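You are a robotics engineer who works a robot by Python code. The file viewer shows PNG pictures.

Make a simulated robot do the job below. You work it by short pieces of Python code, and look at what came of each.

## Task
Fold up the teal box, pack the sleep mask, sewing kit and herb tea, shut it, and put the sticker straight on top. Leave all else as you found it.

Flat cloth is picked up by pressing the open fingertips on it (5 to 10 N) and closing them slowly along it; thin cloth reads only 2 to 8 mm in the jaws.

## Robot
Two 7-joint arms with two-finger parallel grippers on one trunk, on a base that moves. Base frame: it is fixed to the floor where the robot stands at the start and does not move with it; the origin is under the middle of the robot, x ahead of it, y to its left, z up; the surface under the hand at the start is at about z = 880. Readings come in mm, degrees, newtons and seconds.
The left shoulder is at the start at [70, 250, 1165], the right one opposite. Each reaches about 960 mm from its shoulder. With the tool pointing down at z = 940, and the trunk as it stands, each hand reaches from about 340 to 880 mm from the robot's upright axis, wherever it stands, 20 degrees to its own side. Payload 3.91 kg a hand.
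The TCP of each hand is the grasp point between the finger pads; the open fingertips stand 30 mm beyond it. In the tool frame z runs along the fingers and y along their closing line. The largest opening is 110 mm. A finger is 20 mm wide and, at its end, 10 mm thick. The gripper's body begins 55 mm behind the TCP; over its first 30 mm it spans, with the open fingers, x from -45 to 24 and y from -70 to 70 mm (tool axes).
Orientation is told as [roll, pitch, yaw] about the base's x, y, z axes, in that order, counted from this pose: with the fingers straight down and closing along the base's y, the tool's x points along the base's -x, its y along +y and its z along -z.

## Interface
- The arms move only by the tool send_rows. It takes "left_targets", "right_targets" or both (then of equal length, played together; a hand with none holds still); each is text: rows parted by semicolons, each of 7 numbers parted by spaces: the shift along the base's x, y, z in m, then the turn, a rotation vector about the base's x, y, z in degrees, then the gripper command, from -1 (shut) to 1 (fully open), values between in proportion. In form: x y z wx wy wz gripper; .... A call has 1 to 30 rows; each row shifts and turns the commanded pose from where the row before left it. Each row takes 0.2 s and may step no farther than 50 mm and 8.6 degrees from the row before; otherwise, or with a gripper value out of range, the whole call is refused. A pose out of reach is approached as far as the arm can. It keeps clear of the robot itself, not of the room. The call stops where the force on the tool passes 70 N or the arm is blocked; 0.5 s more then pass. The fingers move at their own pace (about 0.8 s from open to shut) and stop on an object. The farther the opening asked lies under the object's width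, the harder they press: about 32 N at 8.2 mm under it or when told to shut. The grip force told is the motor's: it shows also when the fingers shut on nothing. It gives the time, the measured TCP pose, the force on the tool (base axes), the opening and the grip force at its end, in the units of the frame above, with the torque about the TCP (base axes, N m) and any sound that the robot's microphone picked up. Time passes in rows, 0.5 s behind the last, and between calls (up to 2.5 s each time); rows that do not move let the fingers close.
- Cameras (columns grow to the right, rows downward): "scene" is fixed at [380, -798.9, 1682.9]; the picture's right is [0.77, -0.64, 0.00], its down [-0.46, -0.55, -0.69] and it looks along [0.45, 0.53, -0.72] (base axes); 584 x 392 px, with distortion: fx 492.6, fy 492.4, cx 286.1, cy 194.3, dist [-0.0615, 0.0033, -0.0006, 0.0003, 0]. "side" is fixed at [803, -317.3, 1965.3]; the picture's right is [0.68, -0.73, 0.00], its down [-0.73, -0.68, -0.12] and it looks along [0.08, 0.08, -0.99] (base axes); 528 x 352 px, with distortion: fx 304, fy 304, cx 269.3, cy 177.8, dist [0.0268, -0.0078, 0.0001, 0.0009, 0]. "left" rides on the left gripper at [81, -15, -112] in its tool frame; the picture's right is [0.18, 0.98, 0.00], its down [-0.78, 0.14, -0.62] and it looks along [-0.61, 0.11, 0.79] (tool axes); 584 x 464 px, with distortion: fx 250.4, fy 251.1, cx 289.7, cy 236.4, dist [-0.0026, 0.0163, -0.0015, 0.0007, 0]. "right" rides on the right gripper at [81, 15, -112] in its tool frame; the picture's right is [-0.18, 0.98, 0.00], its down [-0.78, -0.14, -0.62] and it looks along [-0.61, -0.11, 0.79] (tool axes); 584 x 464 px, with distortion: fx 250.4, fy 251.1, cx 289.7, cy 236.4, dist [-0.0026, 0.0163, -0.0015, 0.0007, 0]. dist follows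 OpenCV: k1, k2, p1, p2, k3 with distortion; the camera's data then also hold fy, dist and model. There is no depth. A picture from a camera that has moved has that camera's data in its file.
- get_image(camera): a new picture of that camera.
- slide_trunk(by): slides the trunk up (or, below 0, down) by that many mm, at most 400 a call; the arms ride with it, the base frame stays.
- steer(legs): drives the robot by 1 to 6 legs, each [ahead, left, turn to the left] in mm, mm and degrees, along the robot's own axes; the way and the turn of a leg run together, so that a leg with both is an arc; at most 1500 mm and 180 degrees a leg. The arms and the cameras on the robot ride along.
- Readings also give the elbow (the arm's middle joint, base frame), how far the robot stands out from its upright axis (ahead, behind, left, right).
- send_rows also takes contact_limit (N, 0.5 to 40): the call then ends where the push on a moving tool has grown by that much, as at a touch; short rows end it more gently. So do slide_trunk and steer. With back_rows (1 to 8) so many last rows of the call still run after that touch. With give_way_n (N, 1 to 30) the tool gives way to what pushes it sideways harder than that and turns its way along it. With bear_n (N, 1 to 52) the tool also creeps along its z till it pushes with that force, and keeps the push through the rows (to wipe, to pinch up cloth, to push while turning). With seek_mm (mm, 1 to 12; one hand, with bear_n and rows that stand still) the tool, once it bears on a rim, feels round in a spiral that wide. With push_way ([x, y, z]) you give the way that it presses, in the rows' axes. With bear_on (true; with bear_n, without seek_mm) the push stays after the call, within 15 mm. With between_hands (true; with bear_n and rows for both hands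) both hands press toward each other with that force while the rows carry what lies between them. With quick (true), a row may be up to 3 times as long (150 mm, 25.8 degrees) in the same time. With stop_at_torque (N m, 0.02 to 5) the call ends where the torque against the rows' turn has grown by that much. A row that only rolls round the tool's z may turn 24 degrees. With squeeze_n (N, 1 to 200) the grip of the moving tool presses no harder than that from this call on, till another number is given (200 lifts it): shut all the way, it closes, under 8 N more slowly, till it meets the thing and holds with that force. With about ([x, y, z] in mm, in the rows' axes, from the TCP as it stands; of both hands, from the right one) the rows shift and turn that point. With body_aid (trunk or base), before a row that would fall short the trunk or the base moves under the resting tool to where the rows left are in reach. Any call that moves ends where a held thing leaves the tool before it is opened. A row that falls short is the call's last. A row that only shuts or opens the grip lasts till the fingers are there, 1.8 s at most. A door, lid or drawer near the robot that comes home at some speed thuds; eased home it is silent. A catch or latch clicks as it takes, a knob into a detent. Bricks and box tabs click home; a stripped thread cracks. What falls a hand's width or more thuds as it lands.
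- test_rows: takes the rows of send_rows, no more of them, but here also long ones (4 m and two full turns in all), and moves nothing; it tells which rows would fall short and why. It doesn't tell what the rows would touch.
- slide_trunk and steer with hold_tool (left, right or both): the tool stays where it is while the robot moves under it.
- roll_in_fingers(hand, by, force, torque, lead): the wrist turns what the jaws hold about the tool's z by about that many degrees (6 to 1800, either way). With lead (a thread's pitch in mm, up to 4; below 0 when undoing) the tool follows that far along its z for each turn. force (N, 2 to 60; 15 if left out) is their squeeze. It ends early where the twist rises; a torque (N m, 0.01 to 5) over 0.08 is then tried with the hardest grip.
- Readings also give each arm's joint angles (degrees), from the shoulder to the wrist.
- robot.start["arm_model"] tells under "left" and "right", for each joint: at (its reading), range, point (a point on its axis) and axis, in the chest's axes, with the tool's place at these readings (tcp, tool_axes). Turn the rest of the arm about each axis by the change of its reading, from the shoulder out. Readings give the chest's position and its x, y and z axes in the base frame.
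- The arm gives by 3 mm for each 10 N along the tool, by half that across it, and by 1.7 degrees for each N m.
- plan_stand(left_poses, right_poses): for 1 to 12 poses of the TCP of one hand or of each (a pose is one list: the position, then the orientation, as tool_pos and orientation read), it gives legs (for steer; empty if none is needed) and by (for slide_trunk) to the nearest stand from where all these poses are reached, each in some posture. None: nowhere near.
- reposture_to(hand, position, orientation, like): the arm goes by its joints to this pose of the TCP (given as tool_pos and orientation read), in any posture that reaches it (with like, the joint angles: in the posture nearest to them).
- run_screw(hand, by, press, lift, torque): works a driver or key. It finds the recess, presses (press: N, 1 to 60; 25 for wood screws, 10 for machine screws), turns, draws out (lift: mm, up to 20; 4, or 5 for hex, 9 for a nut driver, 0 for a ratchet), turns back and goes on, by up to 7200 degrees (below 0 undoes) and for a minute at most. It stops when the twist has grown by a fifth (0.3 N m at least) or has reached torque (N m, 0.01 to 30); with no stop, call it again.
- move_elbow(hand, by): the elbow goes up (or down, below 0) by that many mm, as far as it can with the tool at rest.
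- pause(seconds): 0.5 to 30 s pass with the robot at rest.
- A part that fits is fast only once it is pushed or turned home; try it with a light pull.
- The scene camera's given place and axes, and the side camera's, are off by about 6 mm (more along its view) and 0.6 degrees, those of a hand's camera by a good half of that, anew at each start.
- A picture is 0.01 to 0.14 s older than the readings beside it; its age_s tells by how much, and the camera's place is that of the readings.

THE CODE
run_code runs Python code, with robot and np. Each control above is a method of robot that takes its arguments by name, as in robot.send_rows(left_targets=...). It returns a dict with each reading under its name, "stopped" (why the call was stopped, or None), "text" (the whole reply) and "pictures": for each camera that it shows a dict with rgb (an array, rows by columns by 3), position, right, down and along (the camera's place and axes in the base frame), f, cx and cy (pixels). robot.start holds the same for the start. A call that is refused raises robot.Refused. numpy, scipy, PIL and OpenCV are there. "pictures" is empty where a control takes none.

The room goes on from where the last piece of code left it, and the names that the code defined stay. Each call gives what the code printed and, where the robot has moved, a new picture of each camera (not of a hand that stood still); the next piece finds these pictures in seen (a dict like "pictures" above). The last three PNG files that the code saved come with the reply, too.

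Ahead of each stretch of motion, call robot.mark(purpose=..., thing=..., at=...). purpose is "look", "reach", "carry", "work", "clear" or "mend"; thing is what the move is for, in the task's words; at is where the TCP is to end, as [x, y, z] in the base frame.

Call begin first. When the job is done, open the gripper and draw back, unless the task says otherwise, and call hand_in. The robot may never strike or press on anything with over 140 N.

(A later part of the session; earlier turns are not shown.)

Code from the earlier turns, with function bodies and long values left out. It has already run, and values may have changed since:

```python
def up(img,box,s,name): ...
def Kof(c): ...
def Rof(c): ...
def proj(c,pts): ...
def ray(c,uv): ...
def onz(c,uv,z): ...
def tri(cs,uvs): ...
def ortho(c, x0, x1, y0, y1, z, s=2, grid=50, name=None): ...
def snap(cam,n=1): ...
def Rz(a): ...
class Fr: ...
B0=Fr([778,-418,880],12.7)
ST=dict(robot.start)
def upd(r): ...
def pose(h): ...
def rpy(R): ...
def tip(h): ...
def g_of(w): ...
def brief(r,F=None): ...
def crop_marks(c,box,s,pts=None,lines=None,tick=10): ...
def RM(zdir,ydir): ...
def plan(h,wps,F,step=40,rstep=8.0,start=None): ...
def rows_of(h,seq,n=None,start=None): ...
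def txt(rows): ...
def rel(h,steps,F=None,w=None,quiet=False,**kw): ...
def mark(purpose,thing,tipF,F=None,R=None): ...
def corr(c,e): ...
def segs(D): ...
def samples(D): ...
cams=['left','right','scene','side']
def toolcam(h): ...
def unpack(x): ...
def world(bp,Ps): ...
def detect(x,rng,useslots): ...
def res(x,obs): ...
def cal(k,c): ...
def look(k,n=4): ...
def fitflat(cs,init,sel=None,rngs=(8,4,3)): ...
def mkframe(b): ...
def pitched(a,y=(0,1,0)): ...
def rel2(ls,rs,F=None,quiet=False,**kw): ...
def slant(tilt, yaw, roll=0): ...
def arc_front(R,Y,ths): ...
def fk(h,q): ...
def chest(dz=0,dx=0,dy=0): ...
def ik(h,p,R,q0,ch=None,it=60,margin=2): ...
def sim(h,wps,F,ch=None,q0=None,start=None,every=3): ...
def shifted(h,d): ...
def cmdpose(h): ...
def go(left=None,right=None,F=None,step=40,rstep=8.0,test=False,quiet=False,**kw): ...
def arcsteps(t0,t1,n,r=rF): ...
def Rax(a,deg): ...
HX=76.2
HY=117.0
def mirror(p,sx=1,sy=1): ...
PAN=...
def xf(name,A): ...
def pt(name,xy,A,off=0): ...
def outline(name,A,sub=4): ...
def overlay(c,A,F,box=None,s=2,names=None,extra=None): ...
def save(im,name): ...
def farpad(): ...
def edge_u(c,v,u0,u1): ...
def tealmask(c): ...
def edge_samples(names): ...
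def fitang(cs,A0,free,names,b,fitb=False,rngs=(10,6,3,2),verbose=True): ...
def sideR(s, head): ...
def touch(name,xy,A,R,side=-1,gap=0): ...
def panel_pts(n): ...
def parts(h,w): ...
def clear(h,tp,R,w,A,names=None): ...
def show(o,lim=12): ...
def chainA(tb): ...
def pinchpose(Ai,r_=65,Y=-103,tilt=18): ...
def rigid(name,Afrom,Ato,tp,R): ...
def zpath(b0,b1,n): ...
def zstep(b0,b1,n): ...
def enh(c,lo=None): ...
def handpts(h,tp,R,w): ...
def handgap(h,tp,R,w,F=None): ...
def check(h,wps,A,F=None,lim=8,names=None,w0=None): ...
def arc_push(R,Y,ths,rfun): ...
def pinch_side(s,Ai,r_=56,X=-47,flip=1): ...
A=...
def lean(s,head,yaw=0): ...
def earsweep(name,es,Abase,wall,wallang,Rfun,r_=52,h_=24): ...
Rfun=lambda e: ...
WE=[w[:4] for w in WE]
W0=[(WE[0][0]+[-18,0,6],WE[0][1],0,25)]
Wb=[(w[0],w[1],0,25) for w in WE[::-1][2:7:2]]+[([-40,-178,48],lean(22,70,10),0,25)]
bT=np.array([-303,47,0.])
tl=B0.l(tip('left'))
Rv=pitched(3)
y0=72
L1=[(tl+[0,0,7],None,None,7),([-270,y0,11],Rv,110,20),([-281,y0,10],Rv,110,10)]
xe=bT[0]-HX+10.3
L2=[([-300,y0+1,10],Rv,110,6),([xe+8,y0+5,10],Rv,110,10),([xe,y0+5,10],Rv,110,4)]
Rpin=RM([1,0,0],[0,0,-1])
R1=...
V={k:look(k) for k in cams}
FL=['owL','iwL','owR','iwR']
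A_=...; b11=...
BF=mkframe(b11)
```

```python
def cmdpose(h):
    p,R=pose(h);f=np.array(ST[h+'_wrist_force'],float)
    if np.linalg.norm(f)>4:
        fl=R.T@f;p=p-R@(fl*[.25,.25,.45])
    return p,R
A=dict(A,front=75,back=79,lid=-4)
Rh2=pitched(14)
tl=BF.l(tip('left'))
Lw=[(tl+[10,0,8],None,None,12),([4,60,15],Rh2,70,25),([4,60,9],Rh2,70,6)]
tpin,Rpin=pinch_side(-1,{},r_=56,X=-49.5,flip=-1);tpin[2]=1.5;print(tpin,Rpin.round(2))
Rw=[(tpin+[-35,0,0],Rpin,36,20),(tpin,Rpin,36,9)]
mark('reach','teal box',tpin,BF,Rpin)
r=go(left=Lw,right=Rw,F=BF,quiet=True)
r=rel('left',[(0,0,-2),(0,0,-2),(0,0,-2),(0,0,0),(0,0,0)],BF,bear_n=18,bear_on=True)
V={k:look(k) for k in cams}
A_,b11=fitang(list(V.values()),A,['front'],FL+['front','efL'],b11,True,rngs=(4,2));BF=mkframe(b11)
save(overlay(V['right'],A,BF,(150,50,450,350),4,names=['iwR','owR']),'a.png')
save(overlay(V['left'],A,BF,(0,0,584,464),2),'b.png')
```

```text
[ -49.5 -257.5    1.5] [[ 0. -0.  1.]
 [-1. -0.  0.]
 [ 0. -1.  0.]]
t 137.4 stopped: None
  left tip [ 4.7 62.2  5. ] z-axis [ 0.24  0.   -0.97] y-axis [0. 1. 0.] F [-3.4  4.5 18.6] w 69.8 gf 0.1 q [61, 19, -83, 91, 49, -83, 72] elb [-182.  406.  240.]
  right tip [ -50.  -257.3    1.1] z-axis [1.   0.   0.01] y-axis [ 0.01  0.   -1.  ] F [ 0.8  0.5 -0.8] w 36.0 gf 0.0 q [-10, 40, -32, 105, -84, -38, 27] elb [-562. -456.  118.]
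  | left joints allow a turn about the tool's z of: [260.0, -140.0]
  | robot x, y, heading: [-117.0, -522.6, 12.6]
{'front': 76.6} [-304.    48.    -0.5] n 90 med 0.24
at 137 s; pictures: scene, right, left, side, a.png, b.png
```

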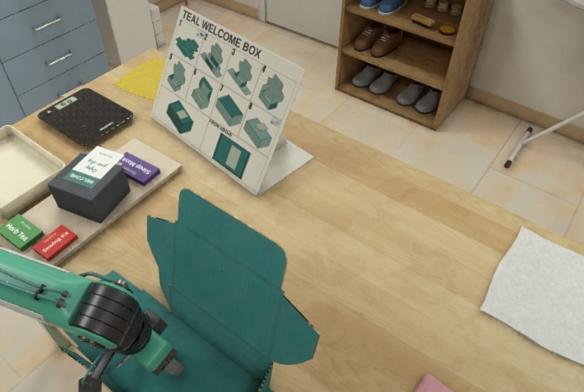

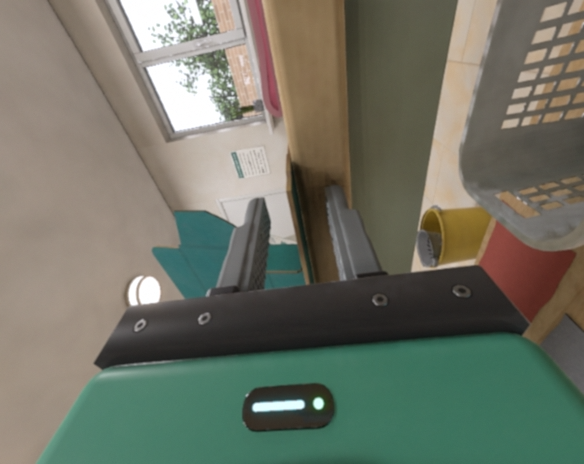

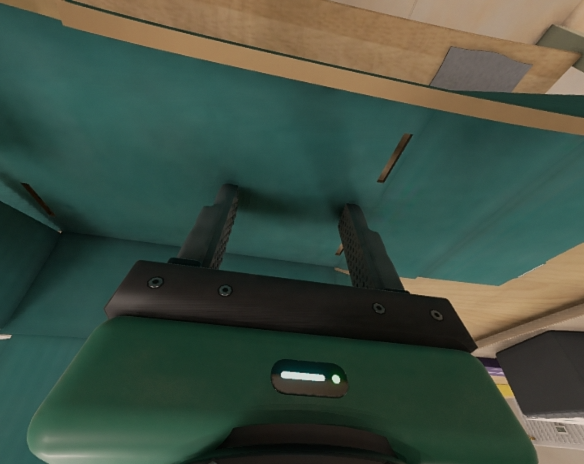

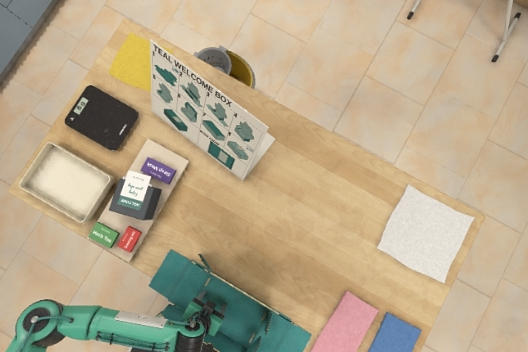

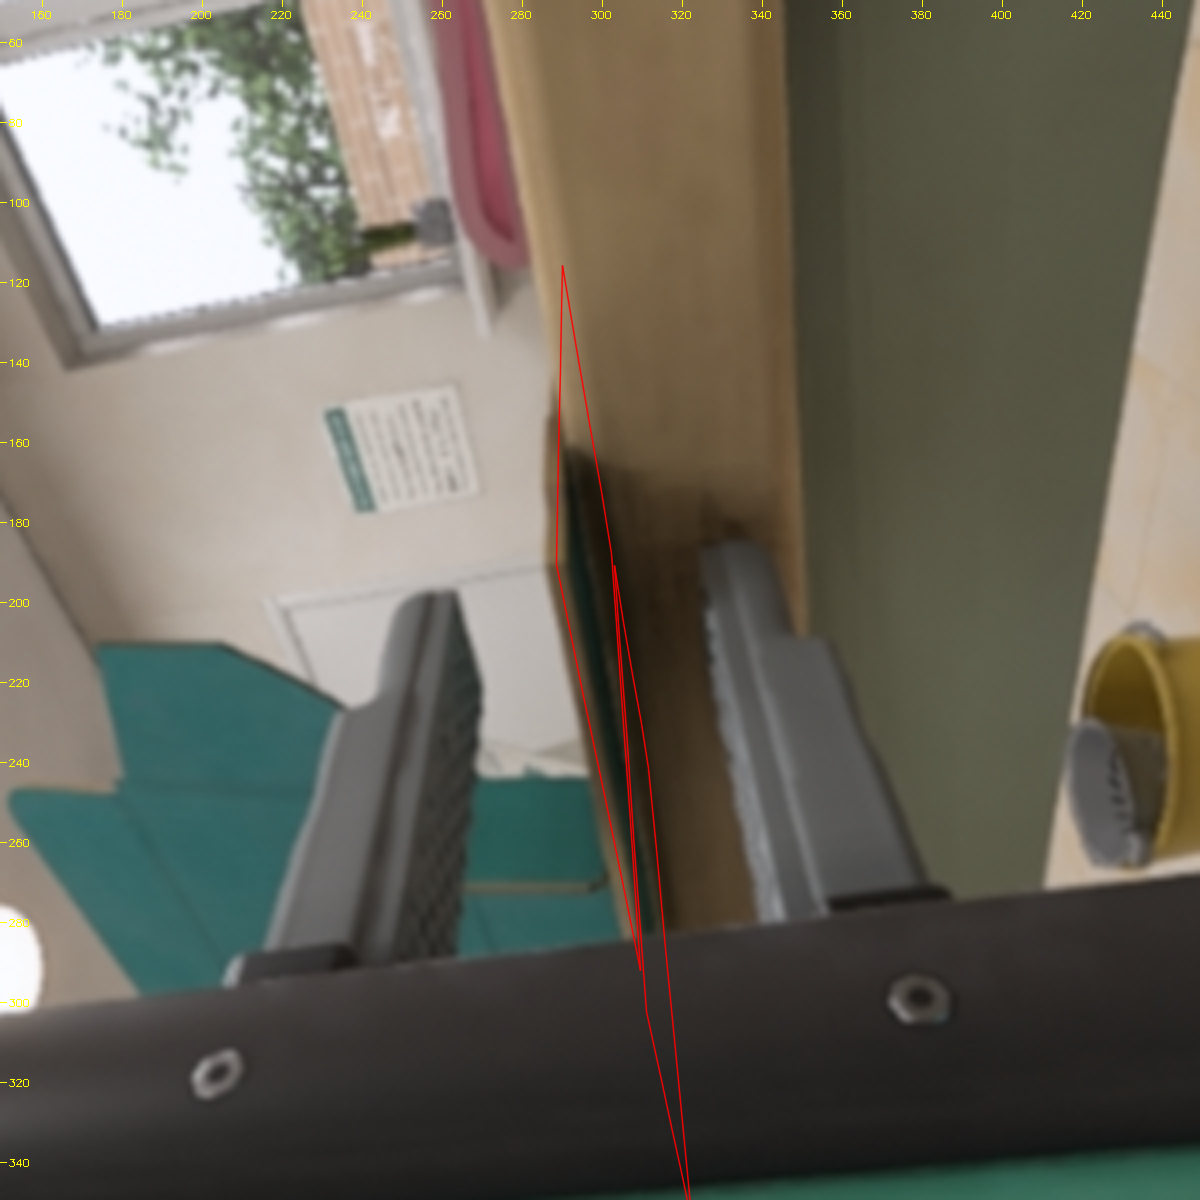

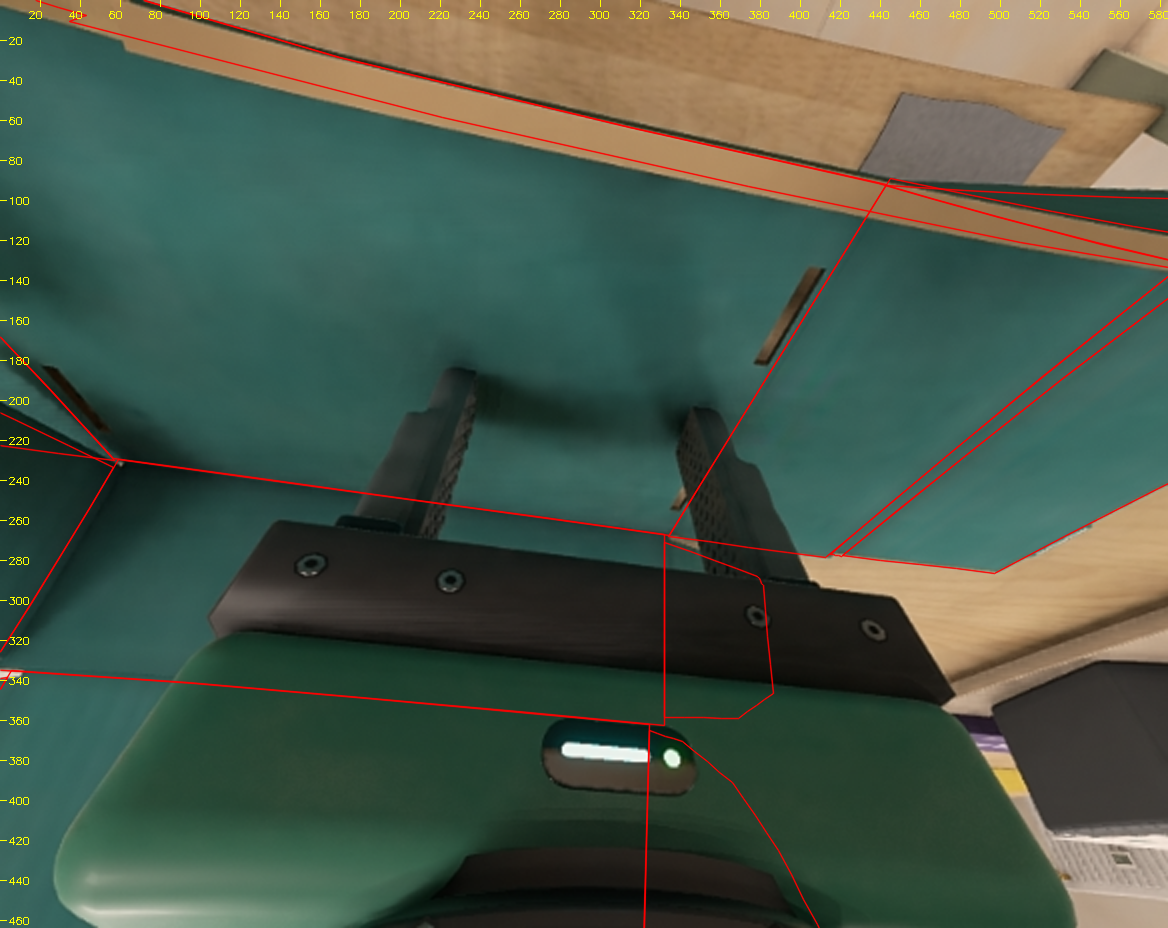

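```python
def sideA(s,o,g_,base=None):
    n='L' if s>0 else 'R';d=dict(base or A);d.update({'ow'+n:o,'st'+n:g_/2,'iw'+n:g_/2});return d
tpin=BF.l(tip('right'));tpin[2]=1.6;Rpin=RM([1,0,0],[0,0,-1])
def sidepath(s,seq,tp,R,A0=None):
    n='iw'+('L' if s>0 else 'R')
    return [rigid(n,A0 or sideA(s,0,0),sideA(s,o,g_),tp,R)+(0,14) for o,g_ in seq]
seq1=[(min(2,g_/15),g_) for g_ in np.arange(7.5,166,7.5)]
seq2=[(3,150),(4,135),(8,120),(15,105),(25,94),(35,85),(47,77),(60,70),(70,65),(80,60),(86,57),(91,55)]
P1=sidepath(-1,seq1,tpin,Rpin);P2=sidepath(-1,seq2,tpin,Rpin)
for (o,g_),w in list(zip(seq1+seq2,P1+P2))[-16::2]+[(seq2[-1],P2[-1])]:
    print(round(o),g_,w[0].round(),show(clear('right',w[0],w[1],3,sideA(-1,o,g_),['owR','front','efR','ebR','base']),12),'gap',handgap('right',w[0],w[1],3))
if go(right=P1+P2,F=BF,test=True):
    mark('work','teal box',P1[-1][0],BF,P1[-1][1])
    r=go(right=[(tpin,Rpin,0)]*4,F=BF)
    r=go(right=P1[:12],F=BF);print('M',(np.array(r['right_moment'])@BF.R).round(2))
    V={k:look(k) for k in cams}
    save(overlay(V['right'],sideA(-1,*seq1[11]),BF,(0,0,584,464),2,names=['iwR','owR','stR','efR','ebR']),'a.png')
```

```text
2 142.5 [ -48. -152.   41.]  zmin body -40 gap 97
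2 157.5 [ -48. -145.   29.] f-:9(efR) f-up:6(owR) zmin body -46 gap 89
3 150 [ -48. -147.   36.] f-:11(efR) zmin body -42 gap 89
8 120 [ -48. -163.   61.]  zmin body -21 gap 122
25 94 [ -48. -163.   88.]  zmin body 9 gap 127
47 77 [ -48. -140.  110.]  zmin body 30 gap 104
70 65 [ -48. -103.  120.]  zmin body 37 gap 71
86 57 [-48. -76. 118.]  zmin body 37 gap 44
91 55 [-48. -67. 115.]  zmin body 35 gap 37
45 rows: every row is in reach
t 138.2 stopped: None
  left tip [ 5.  63.1  5. ] z-axis [ 0.24  0.   -0.97] y-axis [-0.  1.  0.] F [-2.7  2.7 17.6] w 69.8 gf 0.1 q [61, 19, -83, 91, 49, -83, 72] elb [-184.  406.  240.]
  right tip [ -47.9 -257.     2.7] z-axis [ 1.    0.01 -0.  ] y-axis [-0. -0. -1.] F [-0.6  1.5  0.2] w 1.7 gf 32.1 q [-10, 40, -32, 106, -83, -38, 25] elb [-560. -457.  118.]
  | right joints allow a turn about the tool's z of: [150.0, -200.0]
  | robot x, y, heading: [-116.9, -522.6, 12.6]
t 141.0 stopped: None
  left tip [ 5. 63.  5.] z-axis [ 0.24  0.   -0.97] y-axis [-0.  1.  0.] F [-1.3  4.6 17.4] w 69.8 gf 0.1 q [61, 19, -83, 91, 49, -83, 72] elb [-184.  406.  240.]
  right tip [ -49.5 -199.4   64.3] z-axis [ 1. -0.  0.] y-axis [-0.01 -1.    0.05] F [-1.4 -5.5  0.6] w 1.8 gf 32.3 q [0, 44, -45, 116, -67, -51, -83] elb [-508. -470.  129.]
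  | right joints allow a turn about the tool's z of: [360.0, -100.0]
  | robot x, y, heading: [-116.9, -522.7, 12.6]
M [-0.17  0.17  0.01]
at 141 s; pictures: scene, right, side, a.png
```

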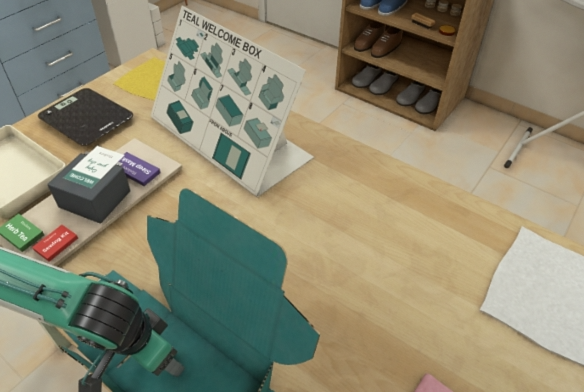

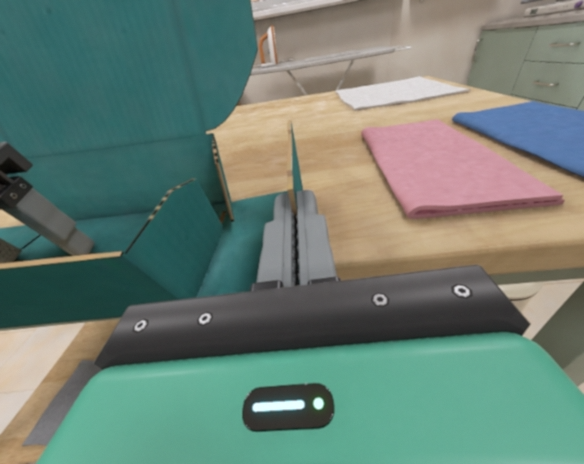

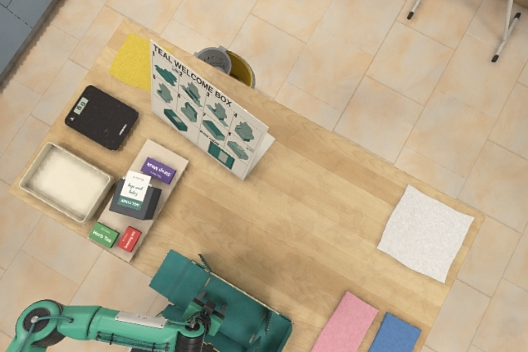

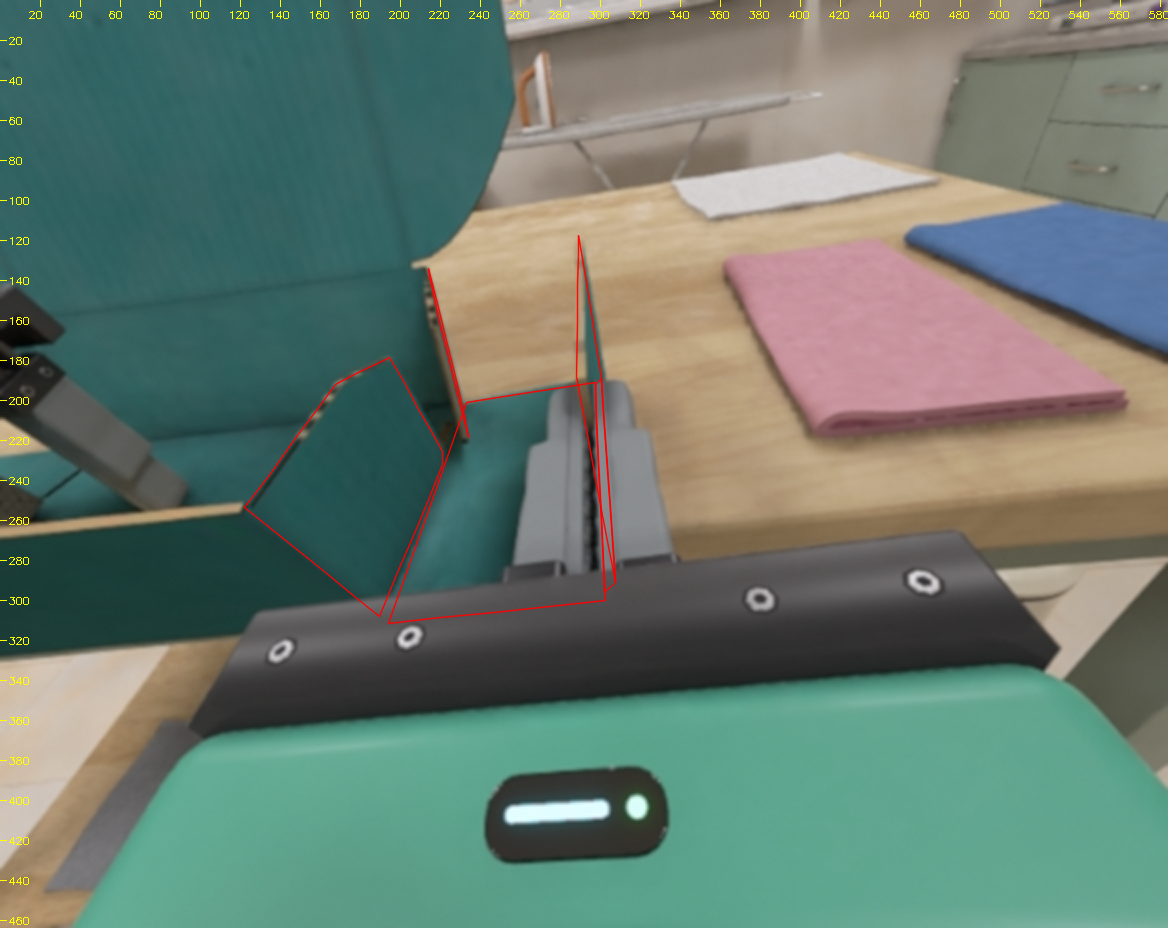

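```python
r=go(right=P1[12:],F=BF);print('M',(np.array(r['right_moment'])@BF.R).round(2))
V={k:look(k) for k in cams}
save(overlay(V['right'],sideA(-1,*seq1[-1]),BF,(0,0,584,464),2,names=['iwR','owR','stR','efR','ebR']),'a.png')
```

```text
t 143.4 stopped: None
  left tip [ 8.3 63.6  6. ] z-axis [ 0.25  0.   -0.97] y-axis [-0.  1.  0.] F [-0.1  7.3 15.6] w 68.9 gf 0.1 q [61, 19, -83, 91, 49, -83, 72] elb [-184.  408.  244.]
  right tip [ -48.4 -148.2   22. ] z-axis [ 1. -0. -0.] y-axis [-0.   -0.22  0.98] F [ -2.2 -14.8   1.4] w 1.8 gf 32.5 q [9, 40, -60, 109, -70, -60, -154] elb [-465. -447.  112.]
  | right joints allow a turn about the tool's z of: [340.0, -20.0]
  | robot x, y, heading: [-116.9, -522.7, 12.6]
M [-0.21 -0.09 -0.07]
at 143 s; pictures: scene, right, side, a.png
```

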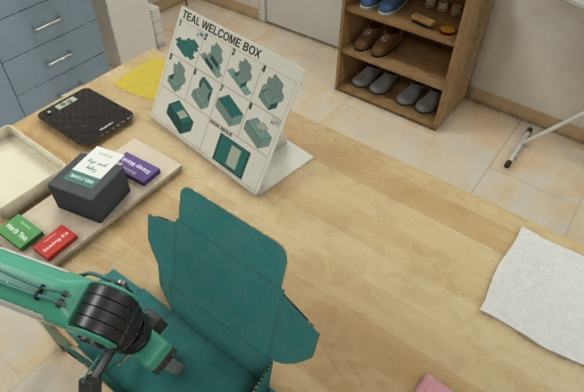

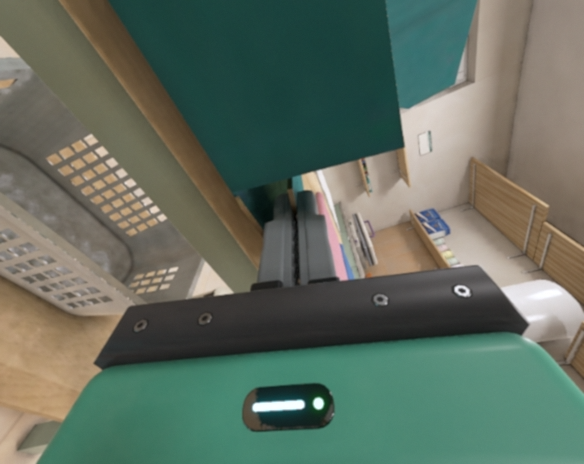

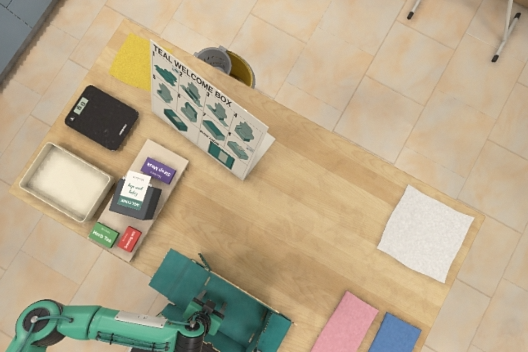

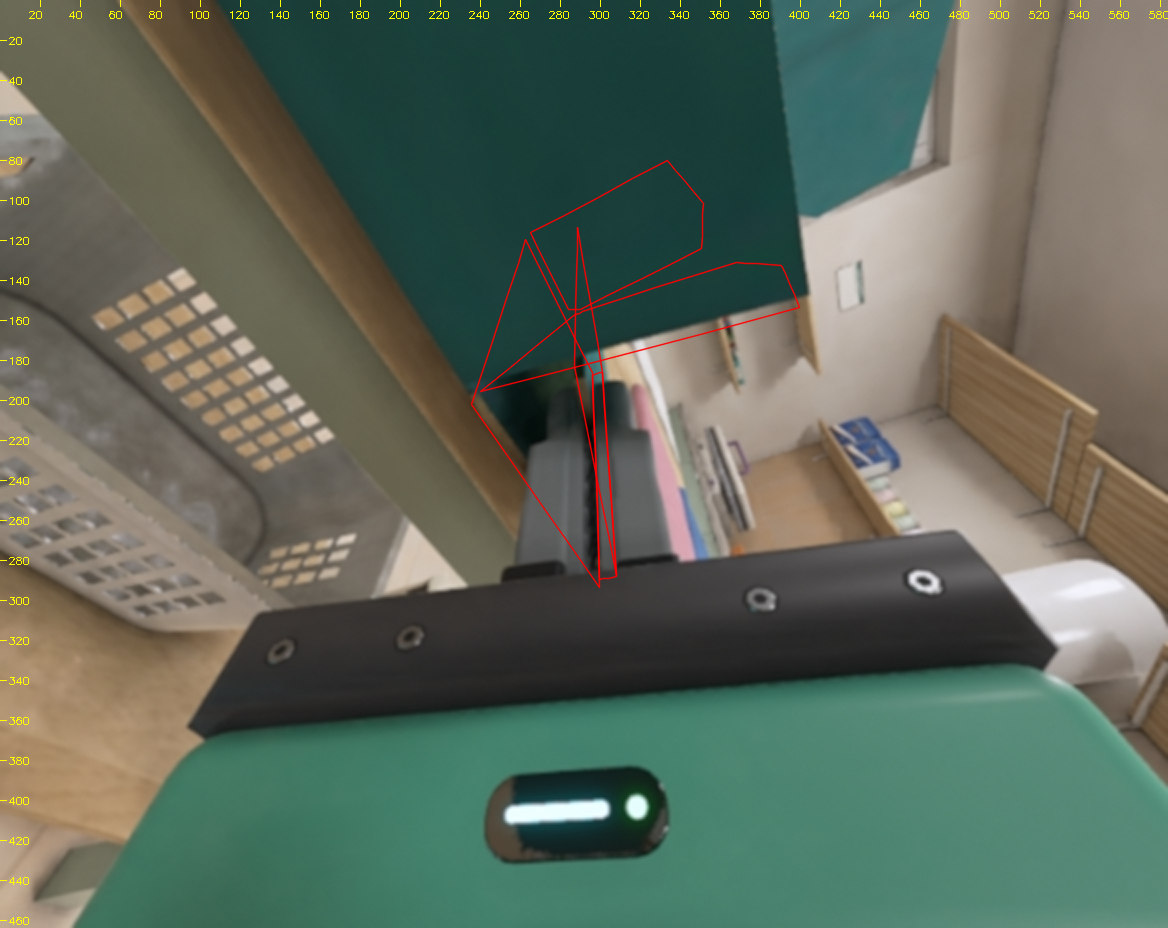

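```python
S1_,S2_=196.2,202.9
for s,n in((1,'L'),(-1,'R')):
    PAN['ow'+n]=('base',(0,s*HY),(s,0,0),mirror([(-77.5,HY),(-77.5,S1_),(77.5,S1_),(77.5,HY)],1,s))
    PAN['st'+n]=('ow'+n,(0,s*S1_),(s,0,0),mirror([(-74,S1_),(-74,S2_),(74,S2_),(74,S1_)],1,s))
    PAN['iw'+n]=('st'+n,(0,s*S2_),(s,0,0),mirror([(-73.5,S2_),(-70.9,278.8),(70.9,278.8),(73.5,S2_)],1,s))
PP={n:panel_pts(n) for n in PAN}
An=sideA(-1,2,165)
A_,b12=fitang([V['side'],V['scene'],V['left']],An,['front'],['owL','iwL','owR','front','efL'],b11,True,rngs=(6,3,2));print(b11)
save(overlay(V['left'],A_,mkframe(b12),(0,0,584,464),2),'b.png')
save(overlay(V['side'],A_,mkframe(b12),(140,220,340,352),6),'a.png')
F2=mkframe(b12);print(F2.l(tip('right')),rigid('iwR',sideA(-1,0,0),An,tpin,Rpin)[0])
```

```text
{'front': 76.9} [-302.9   47.6   -0.8] n 69 med 0.26
[-304.00826547   47.99099054   -0.51288075]
[ -48.84717721 -148.06194023   22.        ] [ -48.07069729 -144.35836173   22.32837552]
at 143 s; pictures: b.png, a.png
```

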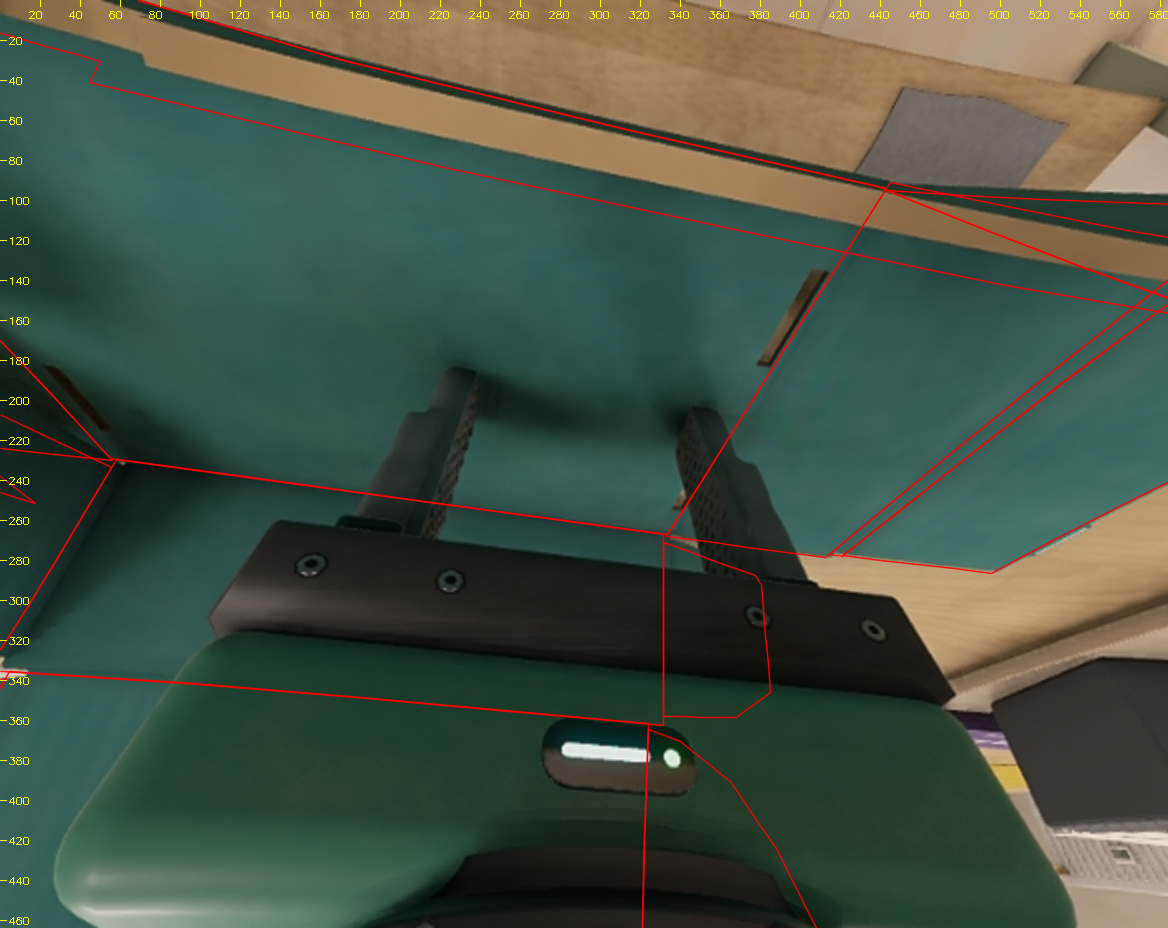

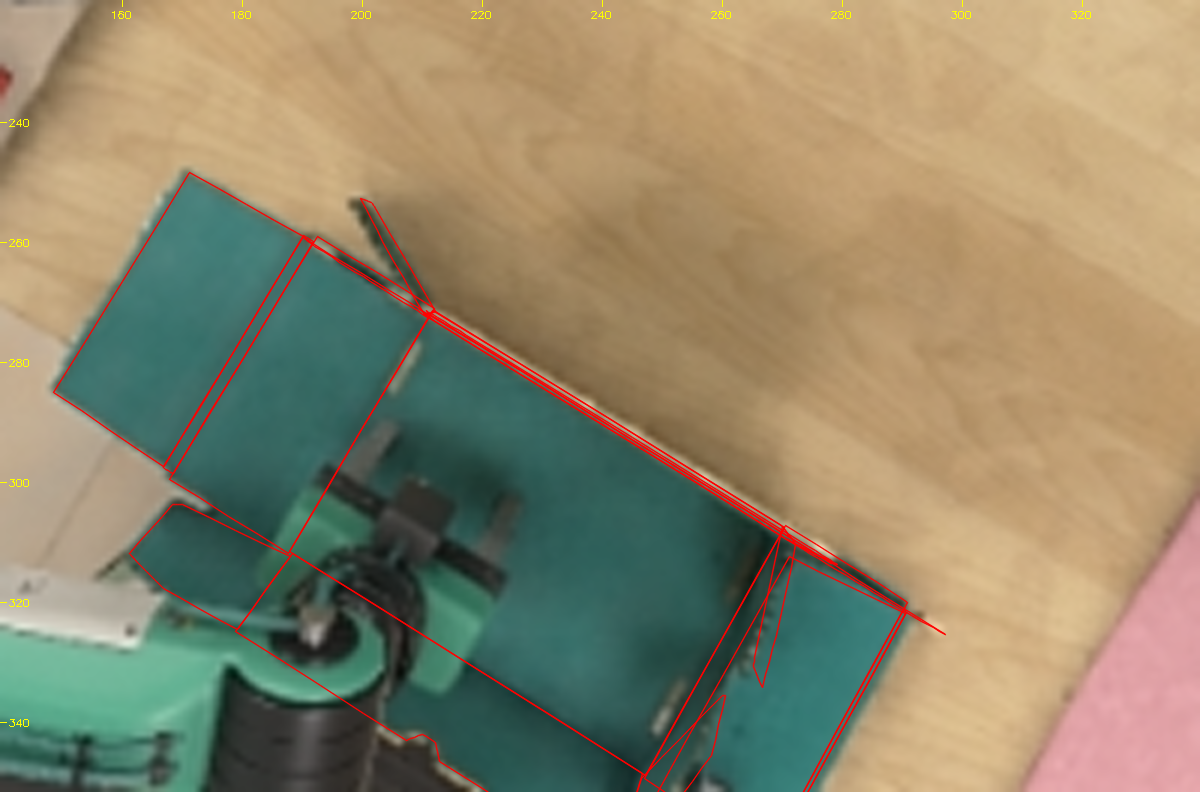

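```python
def sidepath2(s,seq,tp,R):
    n='iw'+('L' if s>0 else 'R');out=[]
    for o,g_ in seq:
        t_,R_=rigid(n,sideA(s,0,0),sideA(s,o,g_),tp,R)
        d=np.array([0,s*np.cos(np.radians(o)),np.sin(np.radians(o))])
        out.append((t_+d*(3.7*g_/165+.3),R_,0,12))
    return out
P2=sidepath2(-1,seq2,tpin,Rpin)
mark('work','teal box',P2[-1][0],BF,P2[-1][1])
r=go(right=P2[:8],F=BF);print('M',(np.array(r['right_moment'])@BF.R).round(2))
V={k:look(k) for k in cams}
save(overlay(V['right'],sideA(-1,*seq2[7]),BF,(0,0,584,464),2,names=['iwR','owR','stR','efR','ebR','front']),'a.png')
```

```text
t 146.9 stopped: None
  left tip [ 8.4 63.6  5.9] z-axis [ 0.24  0.   -0.97] y-axis [-0.  1.  0.] F [-0.6  4.6 19.3] w 69.0 gf 0.0 q [61, 19, -83, 91, 49, -83, 72] elb [-185.  409.  241.]
  right tip [ -47.9 -120.1  118.5] z-axis [ 1.  0. -0.] y-axis [ 0.   -0.77  0.64] F [ 2.5 -1.2  1.8] w 1.7 gf 32.0 q [9, 38, -54, 122, -59, -61, -135] elb [-460. -439.  108.]
  | right joints allow a turn about the tool's z of: [260.0, -50.0]
  | robot x, y, heading: [-116.9, -522.6, 12.6]
M [-0.08  0.04 -0.28]
at 147 s; pictures: scene, right, side, a.png
```

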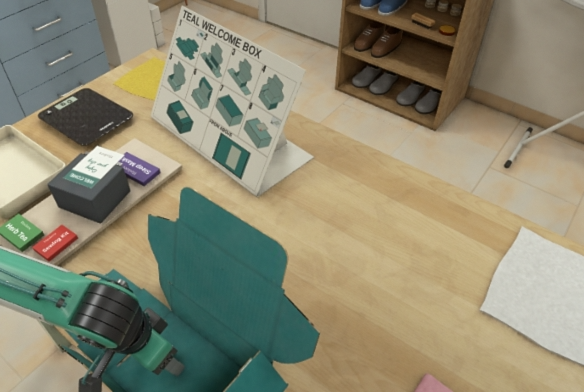

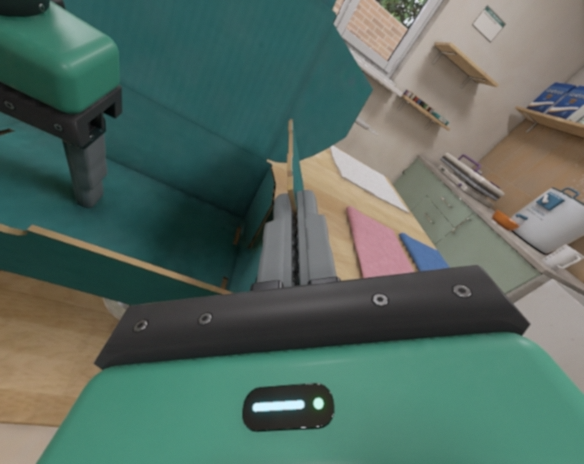

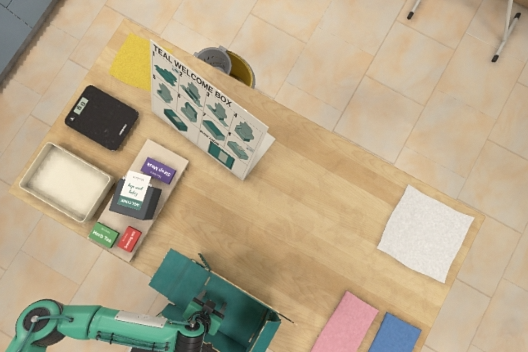

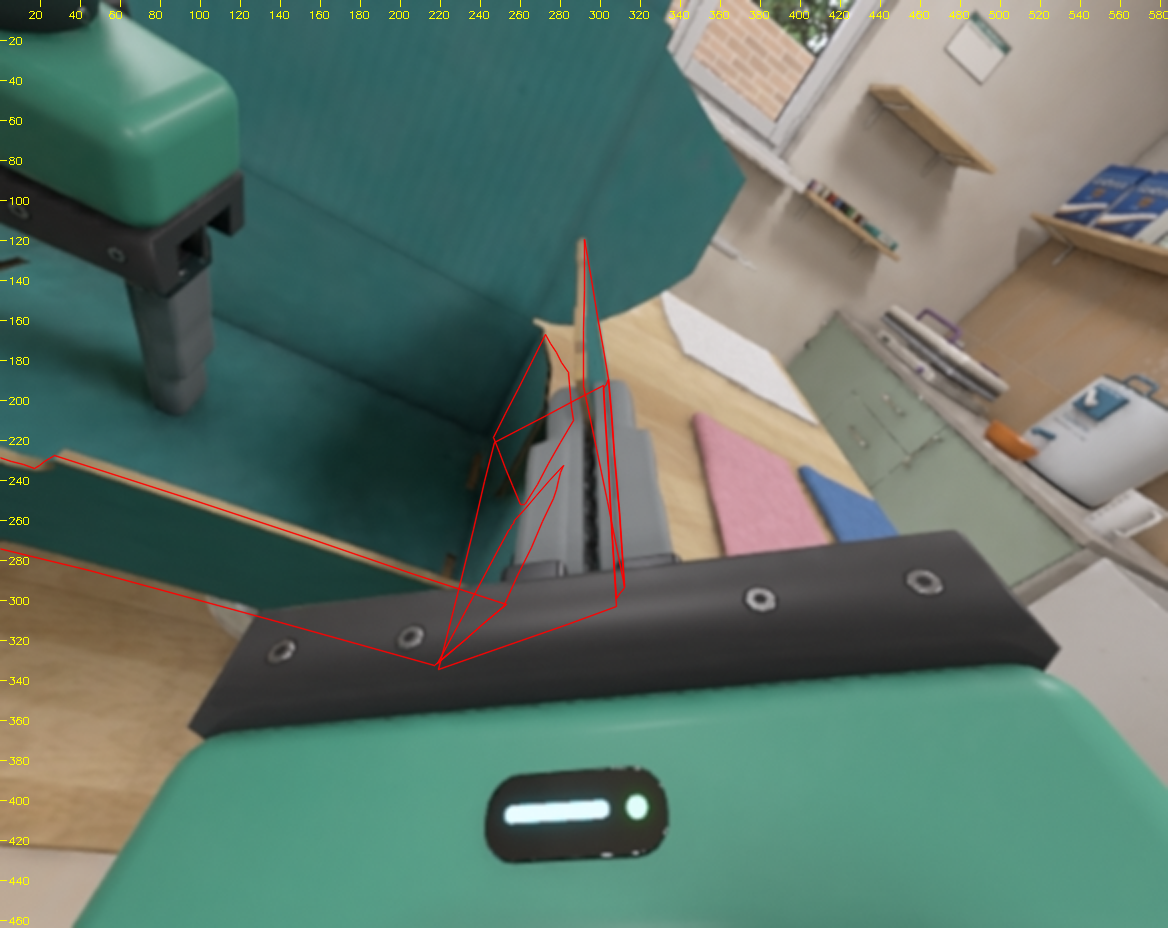

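```python
P3=sidepath2(-1,[(68,68),(76,66),(83,64),(90,62)],tpin,Rpin)
r=go(right=P3,F=BF);print('M',(np.array(r['right_moment'])@BF.R).round(2))
V={k:look(k) for k in cams}
An=dict(sideA(-1,90,62),efR=90,ebR=90)
save(overlay(V['right'],An,BF,(0,0,584,464),2,names=['iwR','owR','stR','efR','ebR','front']),'a.png')
save(crop_marks(V['left'],(0,0,584,464),2),'b.png')
```

```text
t 149.0 stopped: None
  left tip [ 8.4 63.6  5.9] z-axis [ 0.24  0.   -0.97] y-axis [-0.  1.  0.] F [-1.   5.1 19.5] w 69.0 gf 0.0 q [61, 19, -83, 91, 49, -83, 72] elb [-185.  409.  241.]
  right tip [-46.9 -65.4 112. ] z-axis [ 1. -0. -0.] y-axis [ 0.   -0.48  0.88] F [ 2.1 -3.1 -3.6] w 1.7 gf 31.5 q [14, 31, -61, 119, -60, -66, -159] elb [-431. -398.   88.]
  | right joints allow a turn about the tool's z of: [250.0, -70.0]
  | robot x, y, heading: [-116.9, -522.7, 12.6]
M [ 0.09  0.01 -0.26]
at 149 s; pictures: scene, right, side, a.png, b.png
```

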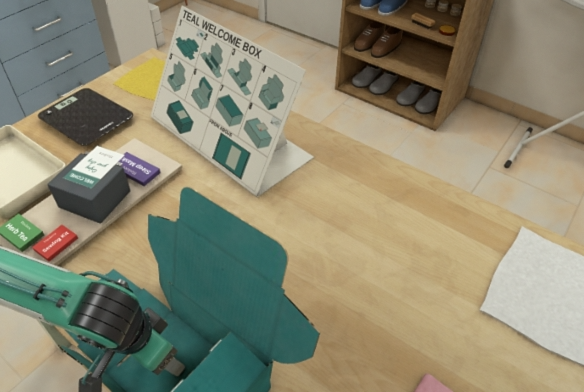

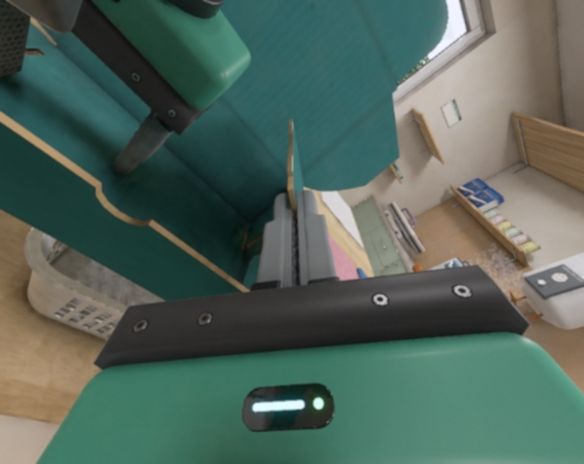

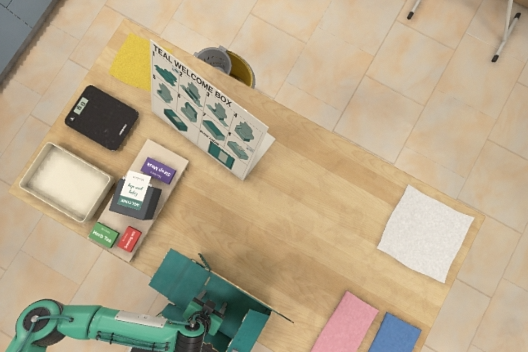

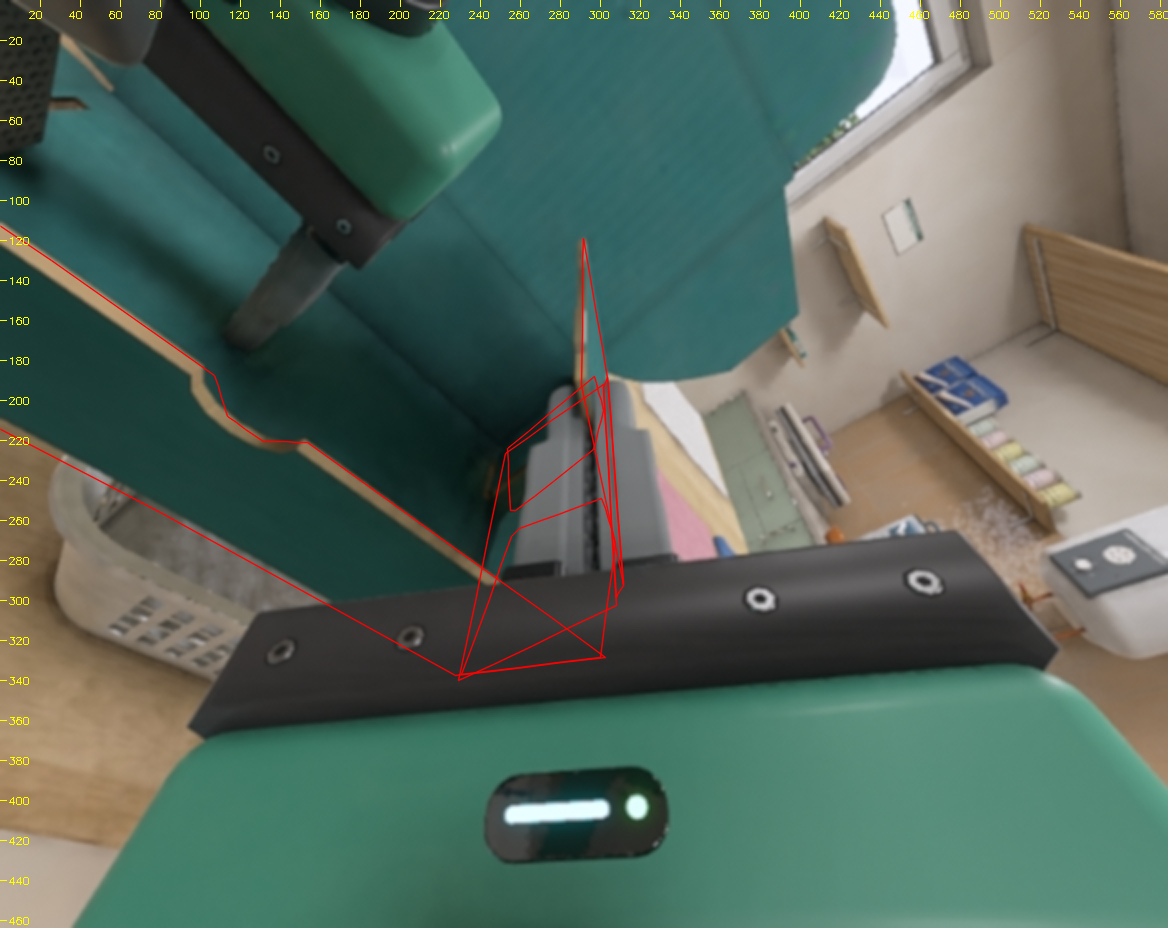

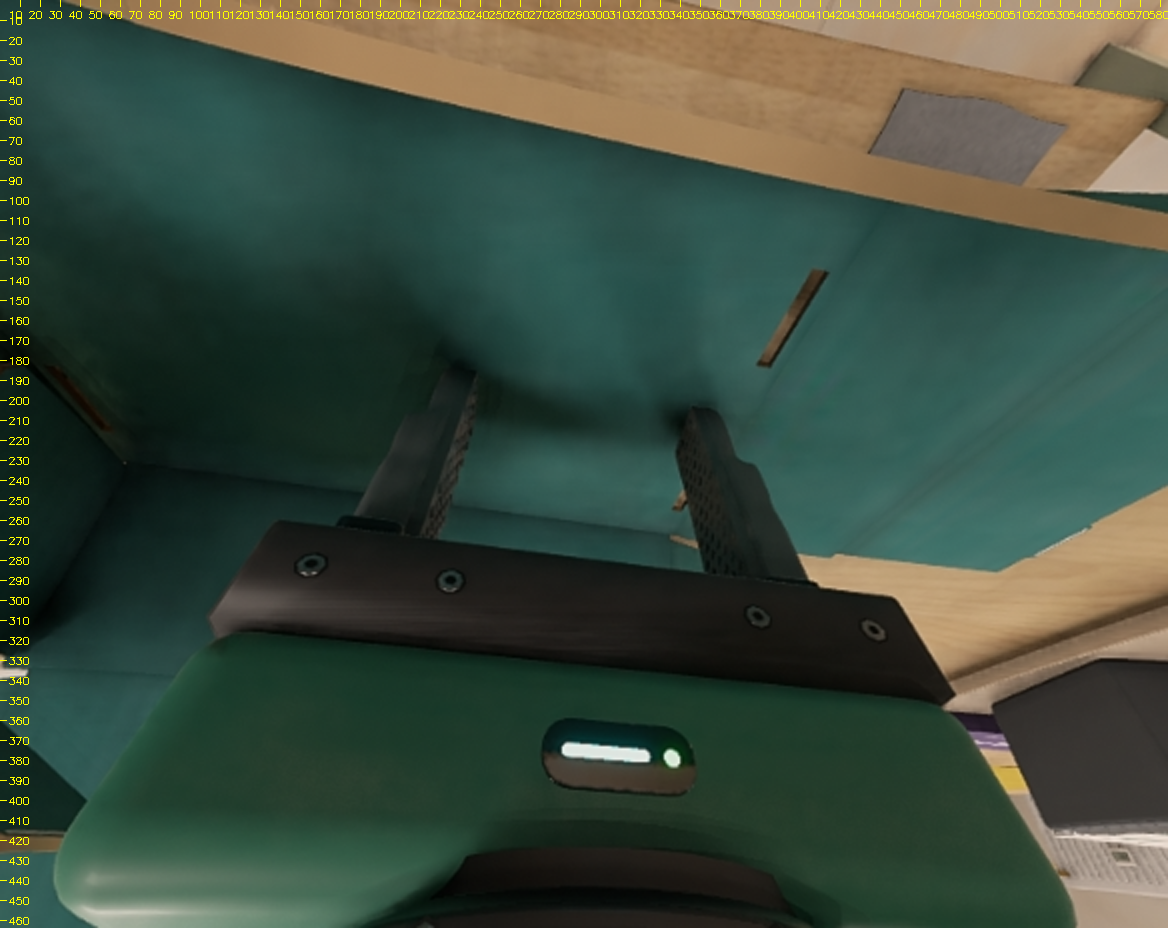

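```python
P4=[w[:3]+(18,) for w in sidepath2(-1,[(78,66),(65,70),(54,74)],tpin,Rpin)]
tq,Rq_=P4[-1][:2]
mark('clear','teal box',tq+[-55,0,0],BF,Rq_)
r=go(right=P4+[(tq,Rq_,20),(tq,Rq_,40),(tq,Rq_,56),(tq+[-55,0,0],Rq_,56,20)],F=BF)
V={k:look(k) for k in cams}
An=dict(sideA(-1,48,78),efR=80,ebR=76)
save(overlay(V['right'],An,BF,(0,0,584,464),2,names=['iwR','owR','stR','efR','ebR','front']),'a.png')
save(overlay(V['scene'],An,BF,(140,280,360,392),5,names=['iwR','owR','stR','efR','ebR','front']),'b.png')
```

```text
t 152.3 stopped: None
  left tip [ 8.4 63.3  5.9] z-axis [ 0.25  0.   -0.97] y-axis [-0.  1.  0.] F [-1.   3.  20.6] w 69.0 gf 0.1 q [61, 19, -83, 91, 49, -83, 72] elb [-185.  409.  241.]
  right tip [-104.2 -132.5  116.7] z-axis [1.   0.01 0.01] y-axis [ 0.   -0.79  0.61] F [ 0.9 -0.1 -0.5] w 56.0 gf 0.0 q [2, 42, -55, 128, -65, -63, -130] elb [-499. -460.  119.]
  | right joints allow a turn about the tool's z of: [340.0, -50.0]
  | robot x, y, heading: [-116.9, -522.6, 12.6]
at 152 s; pictures: scene, right, side, a.png, b.png
```

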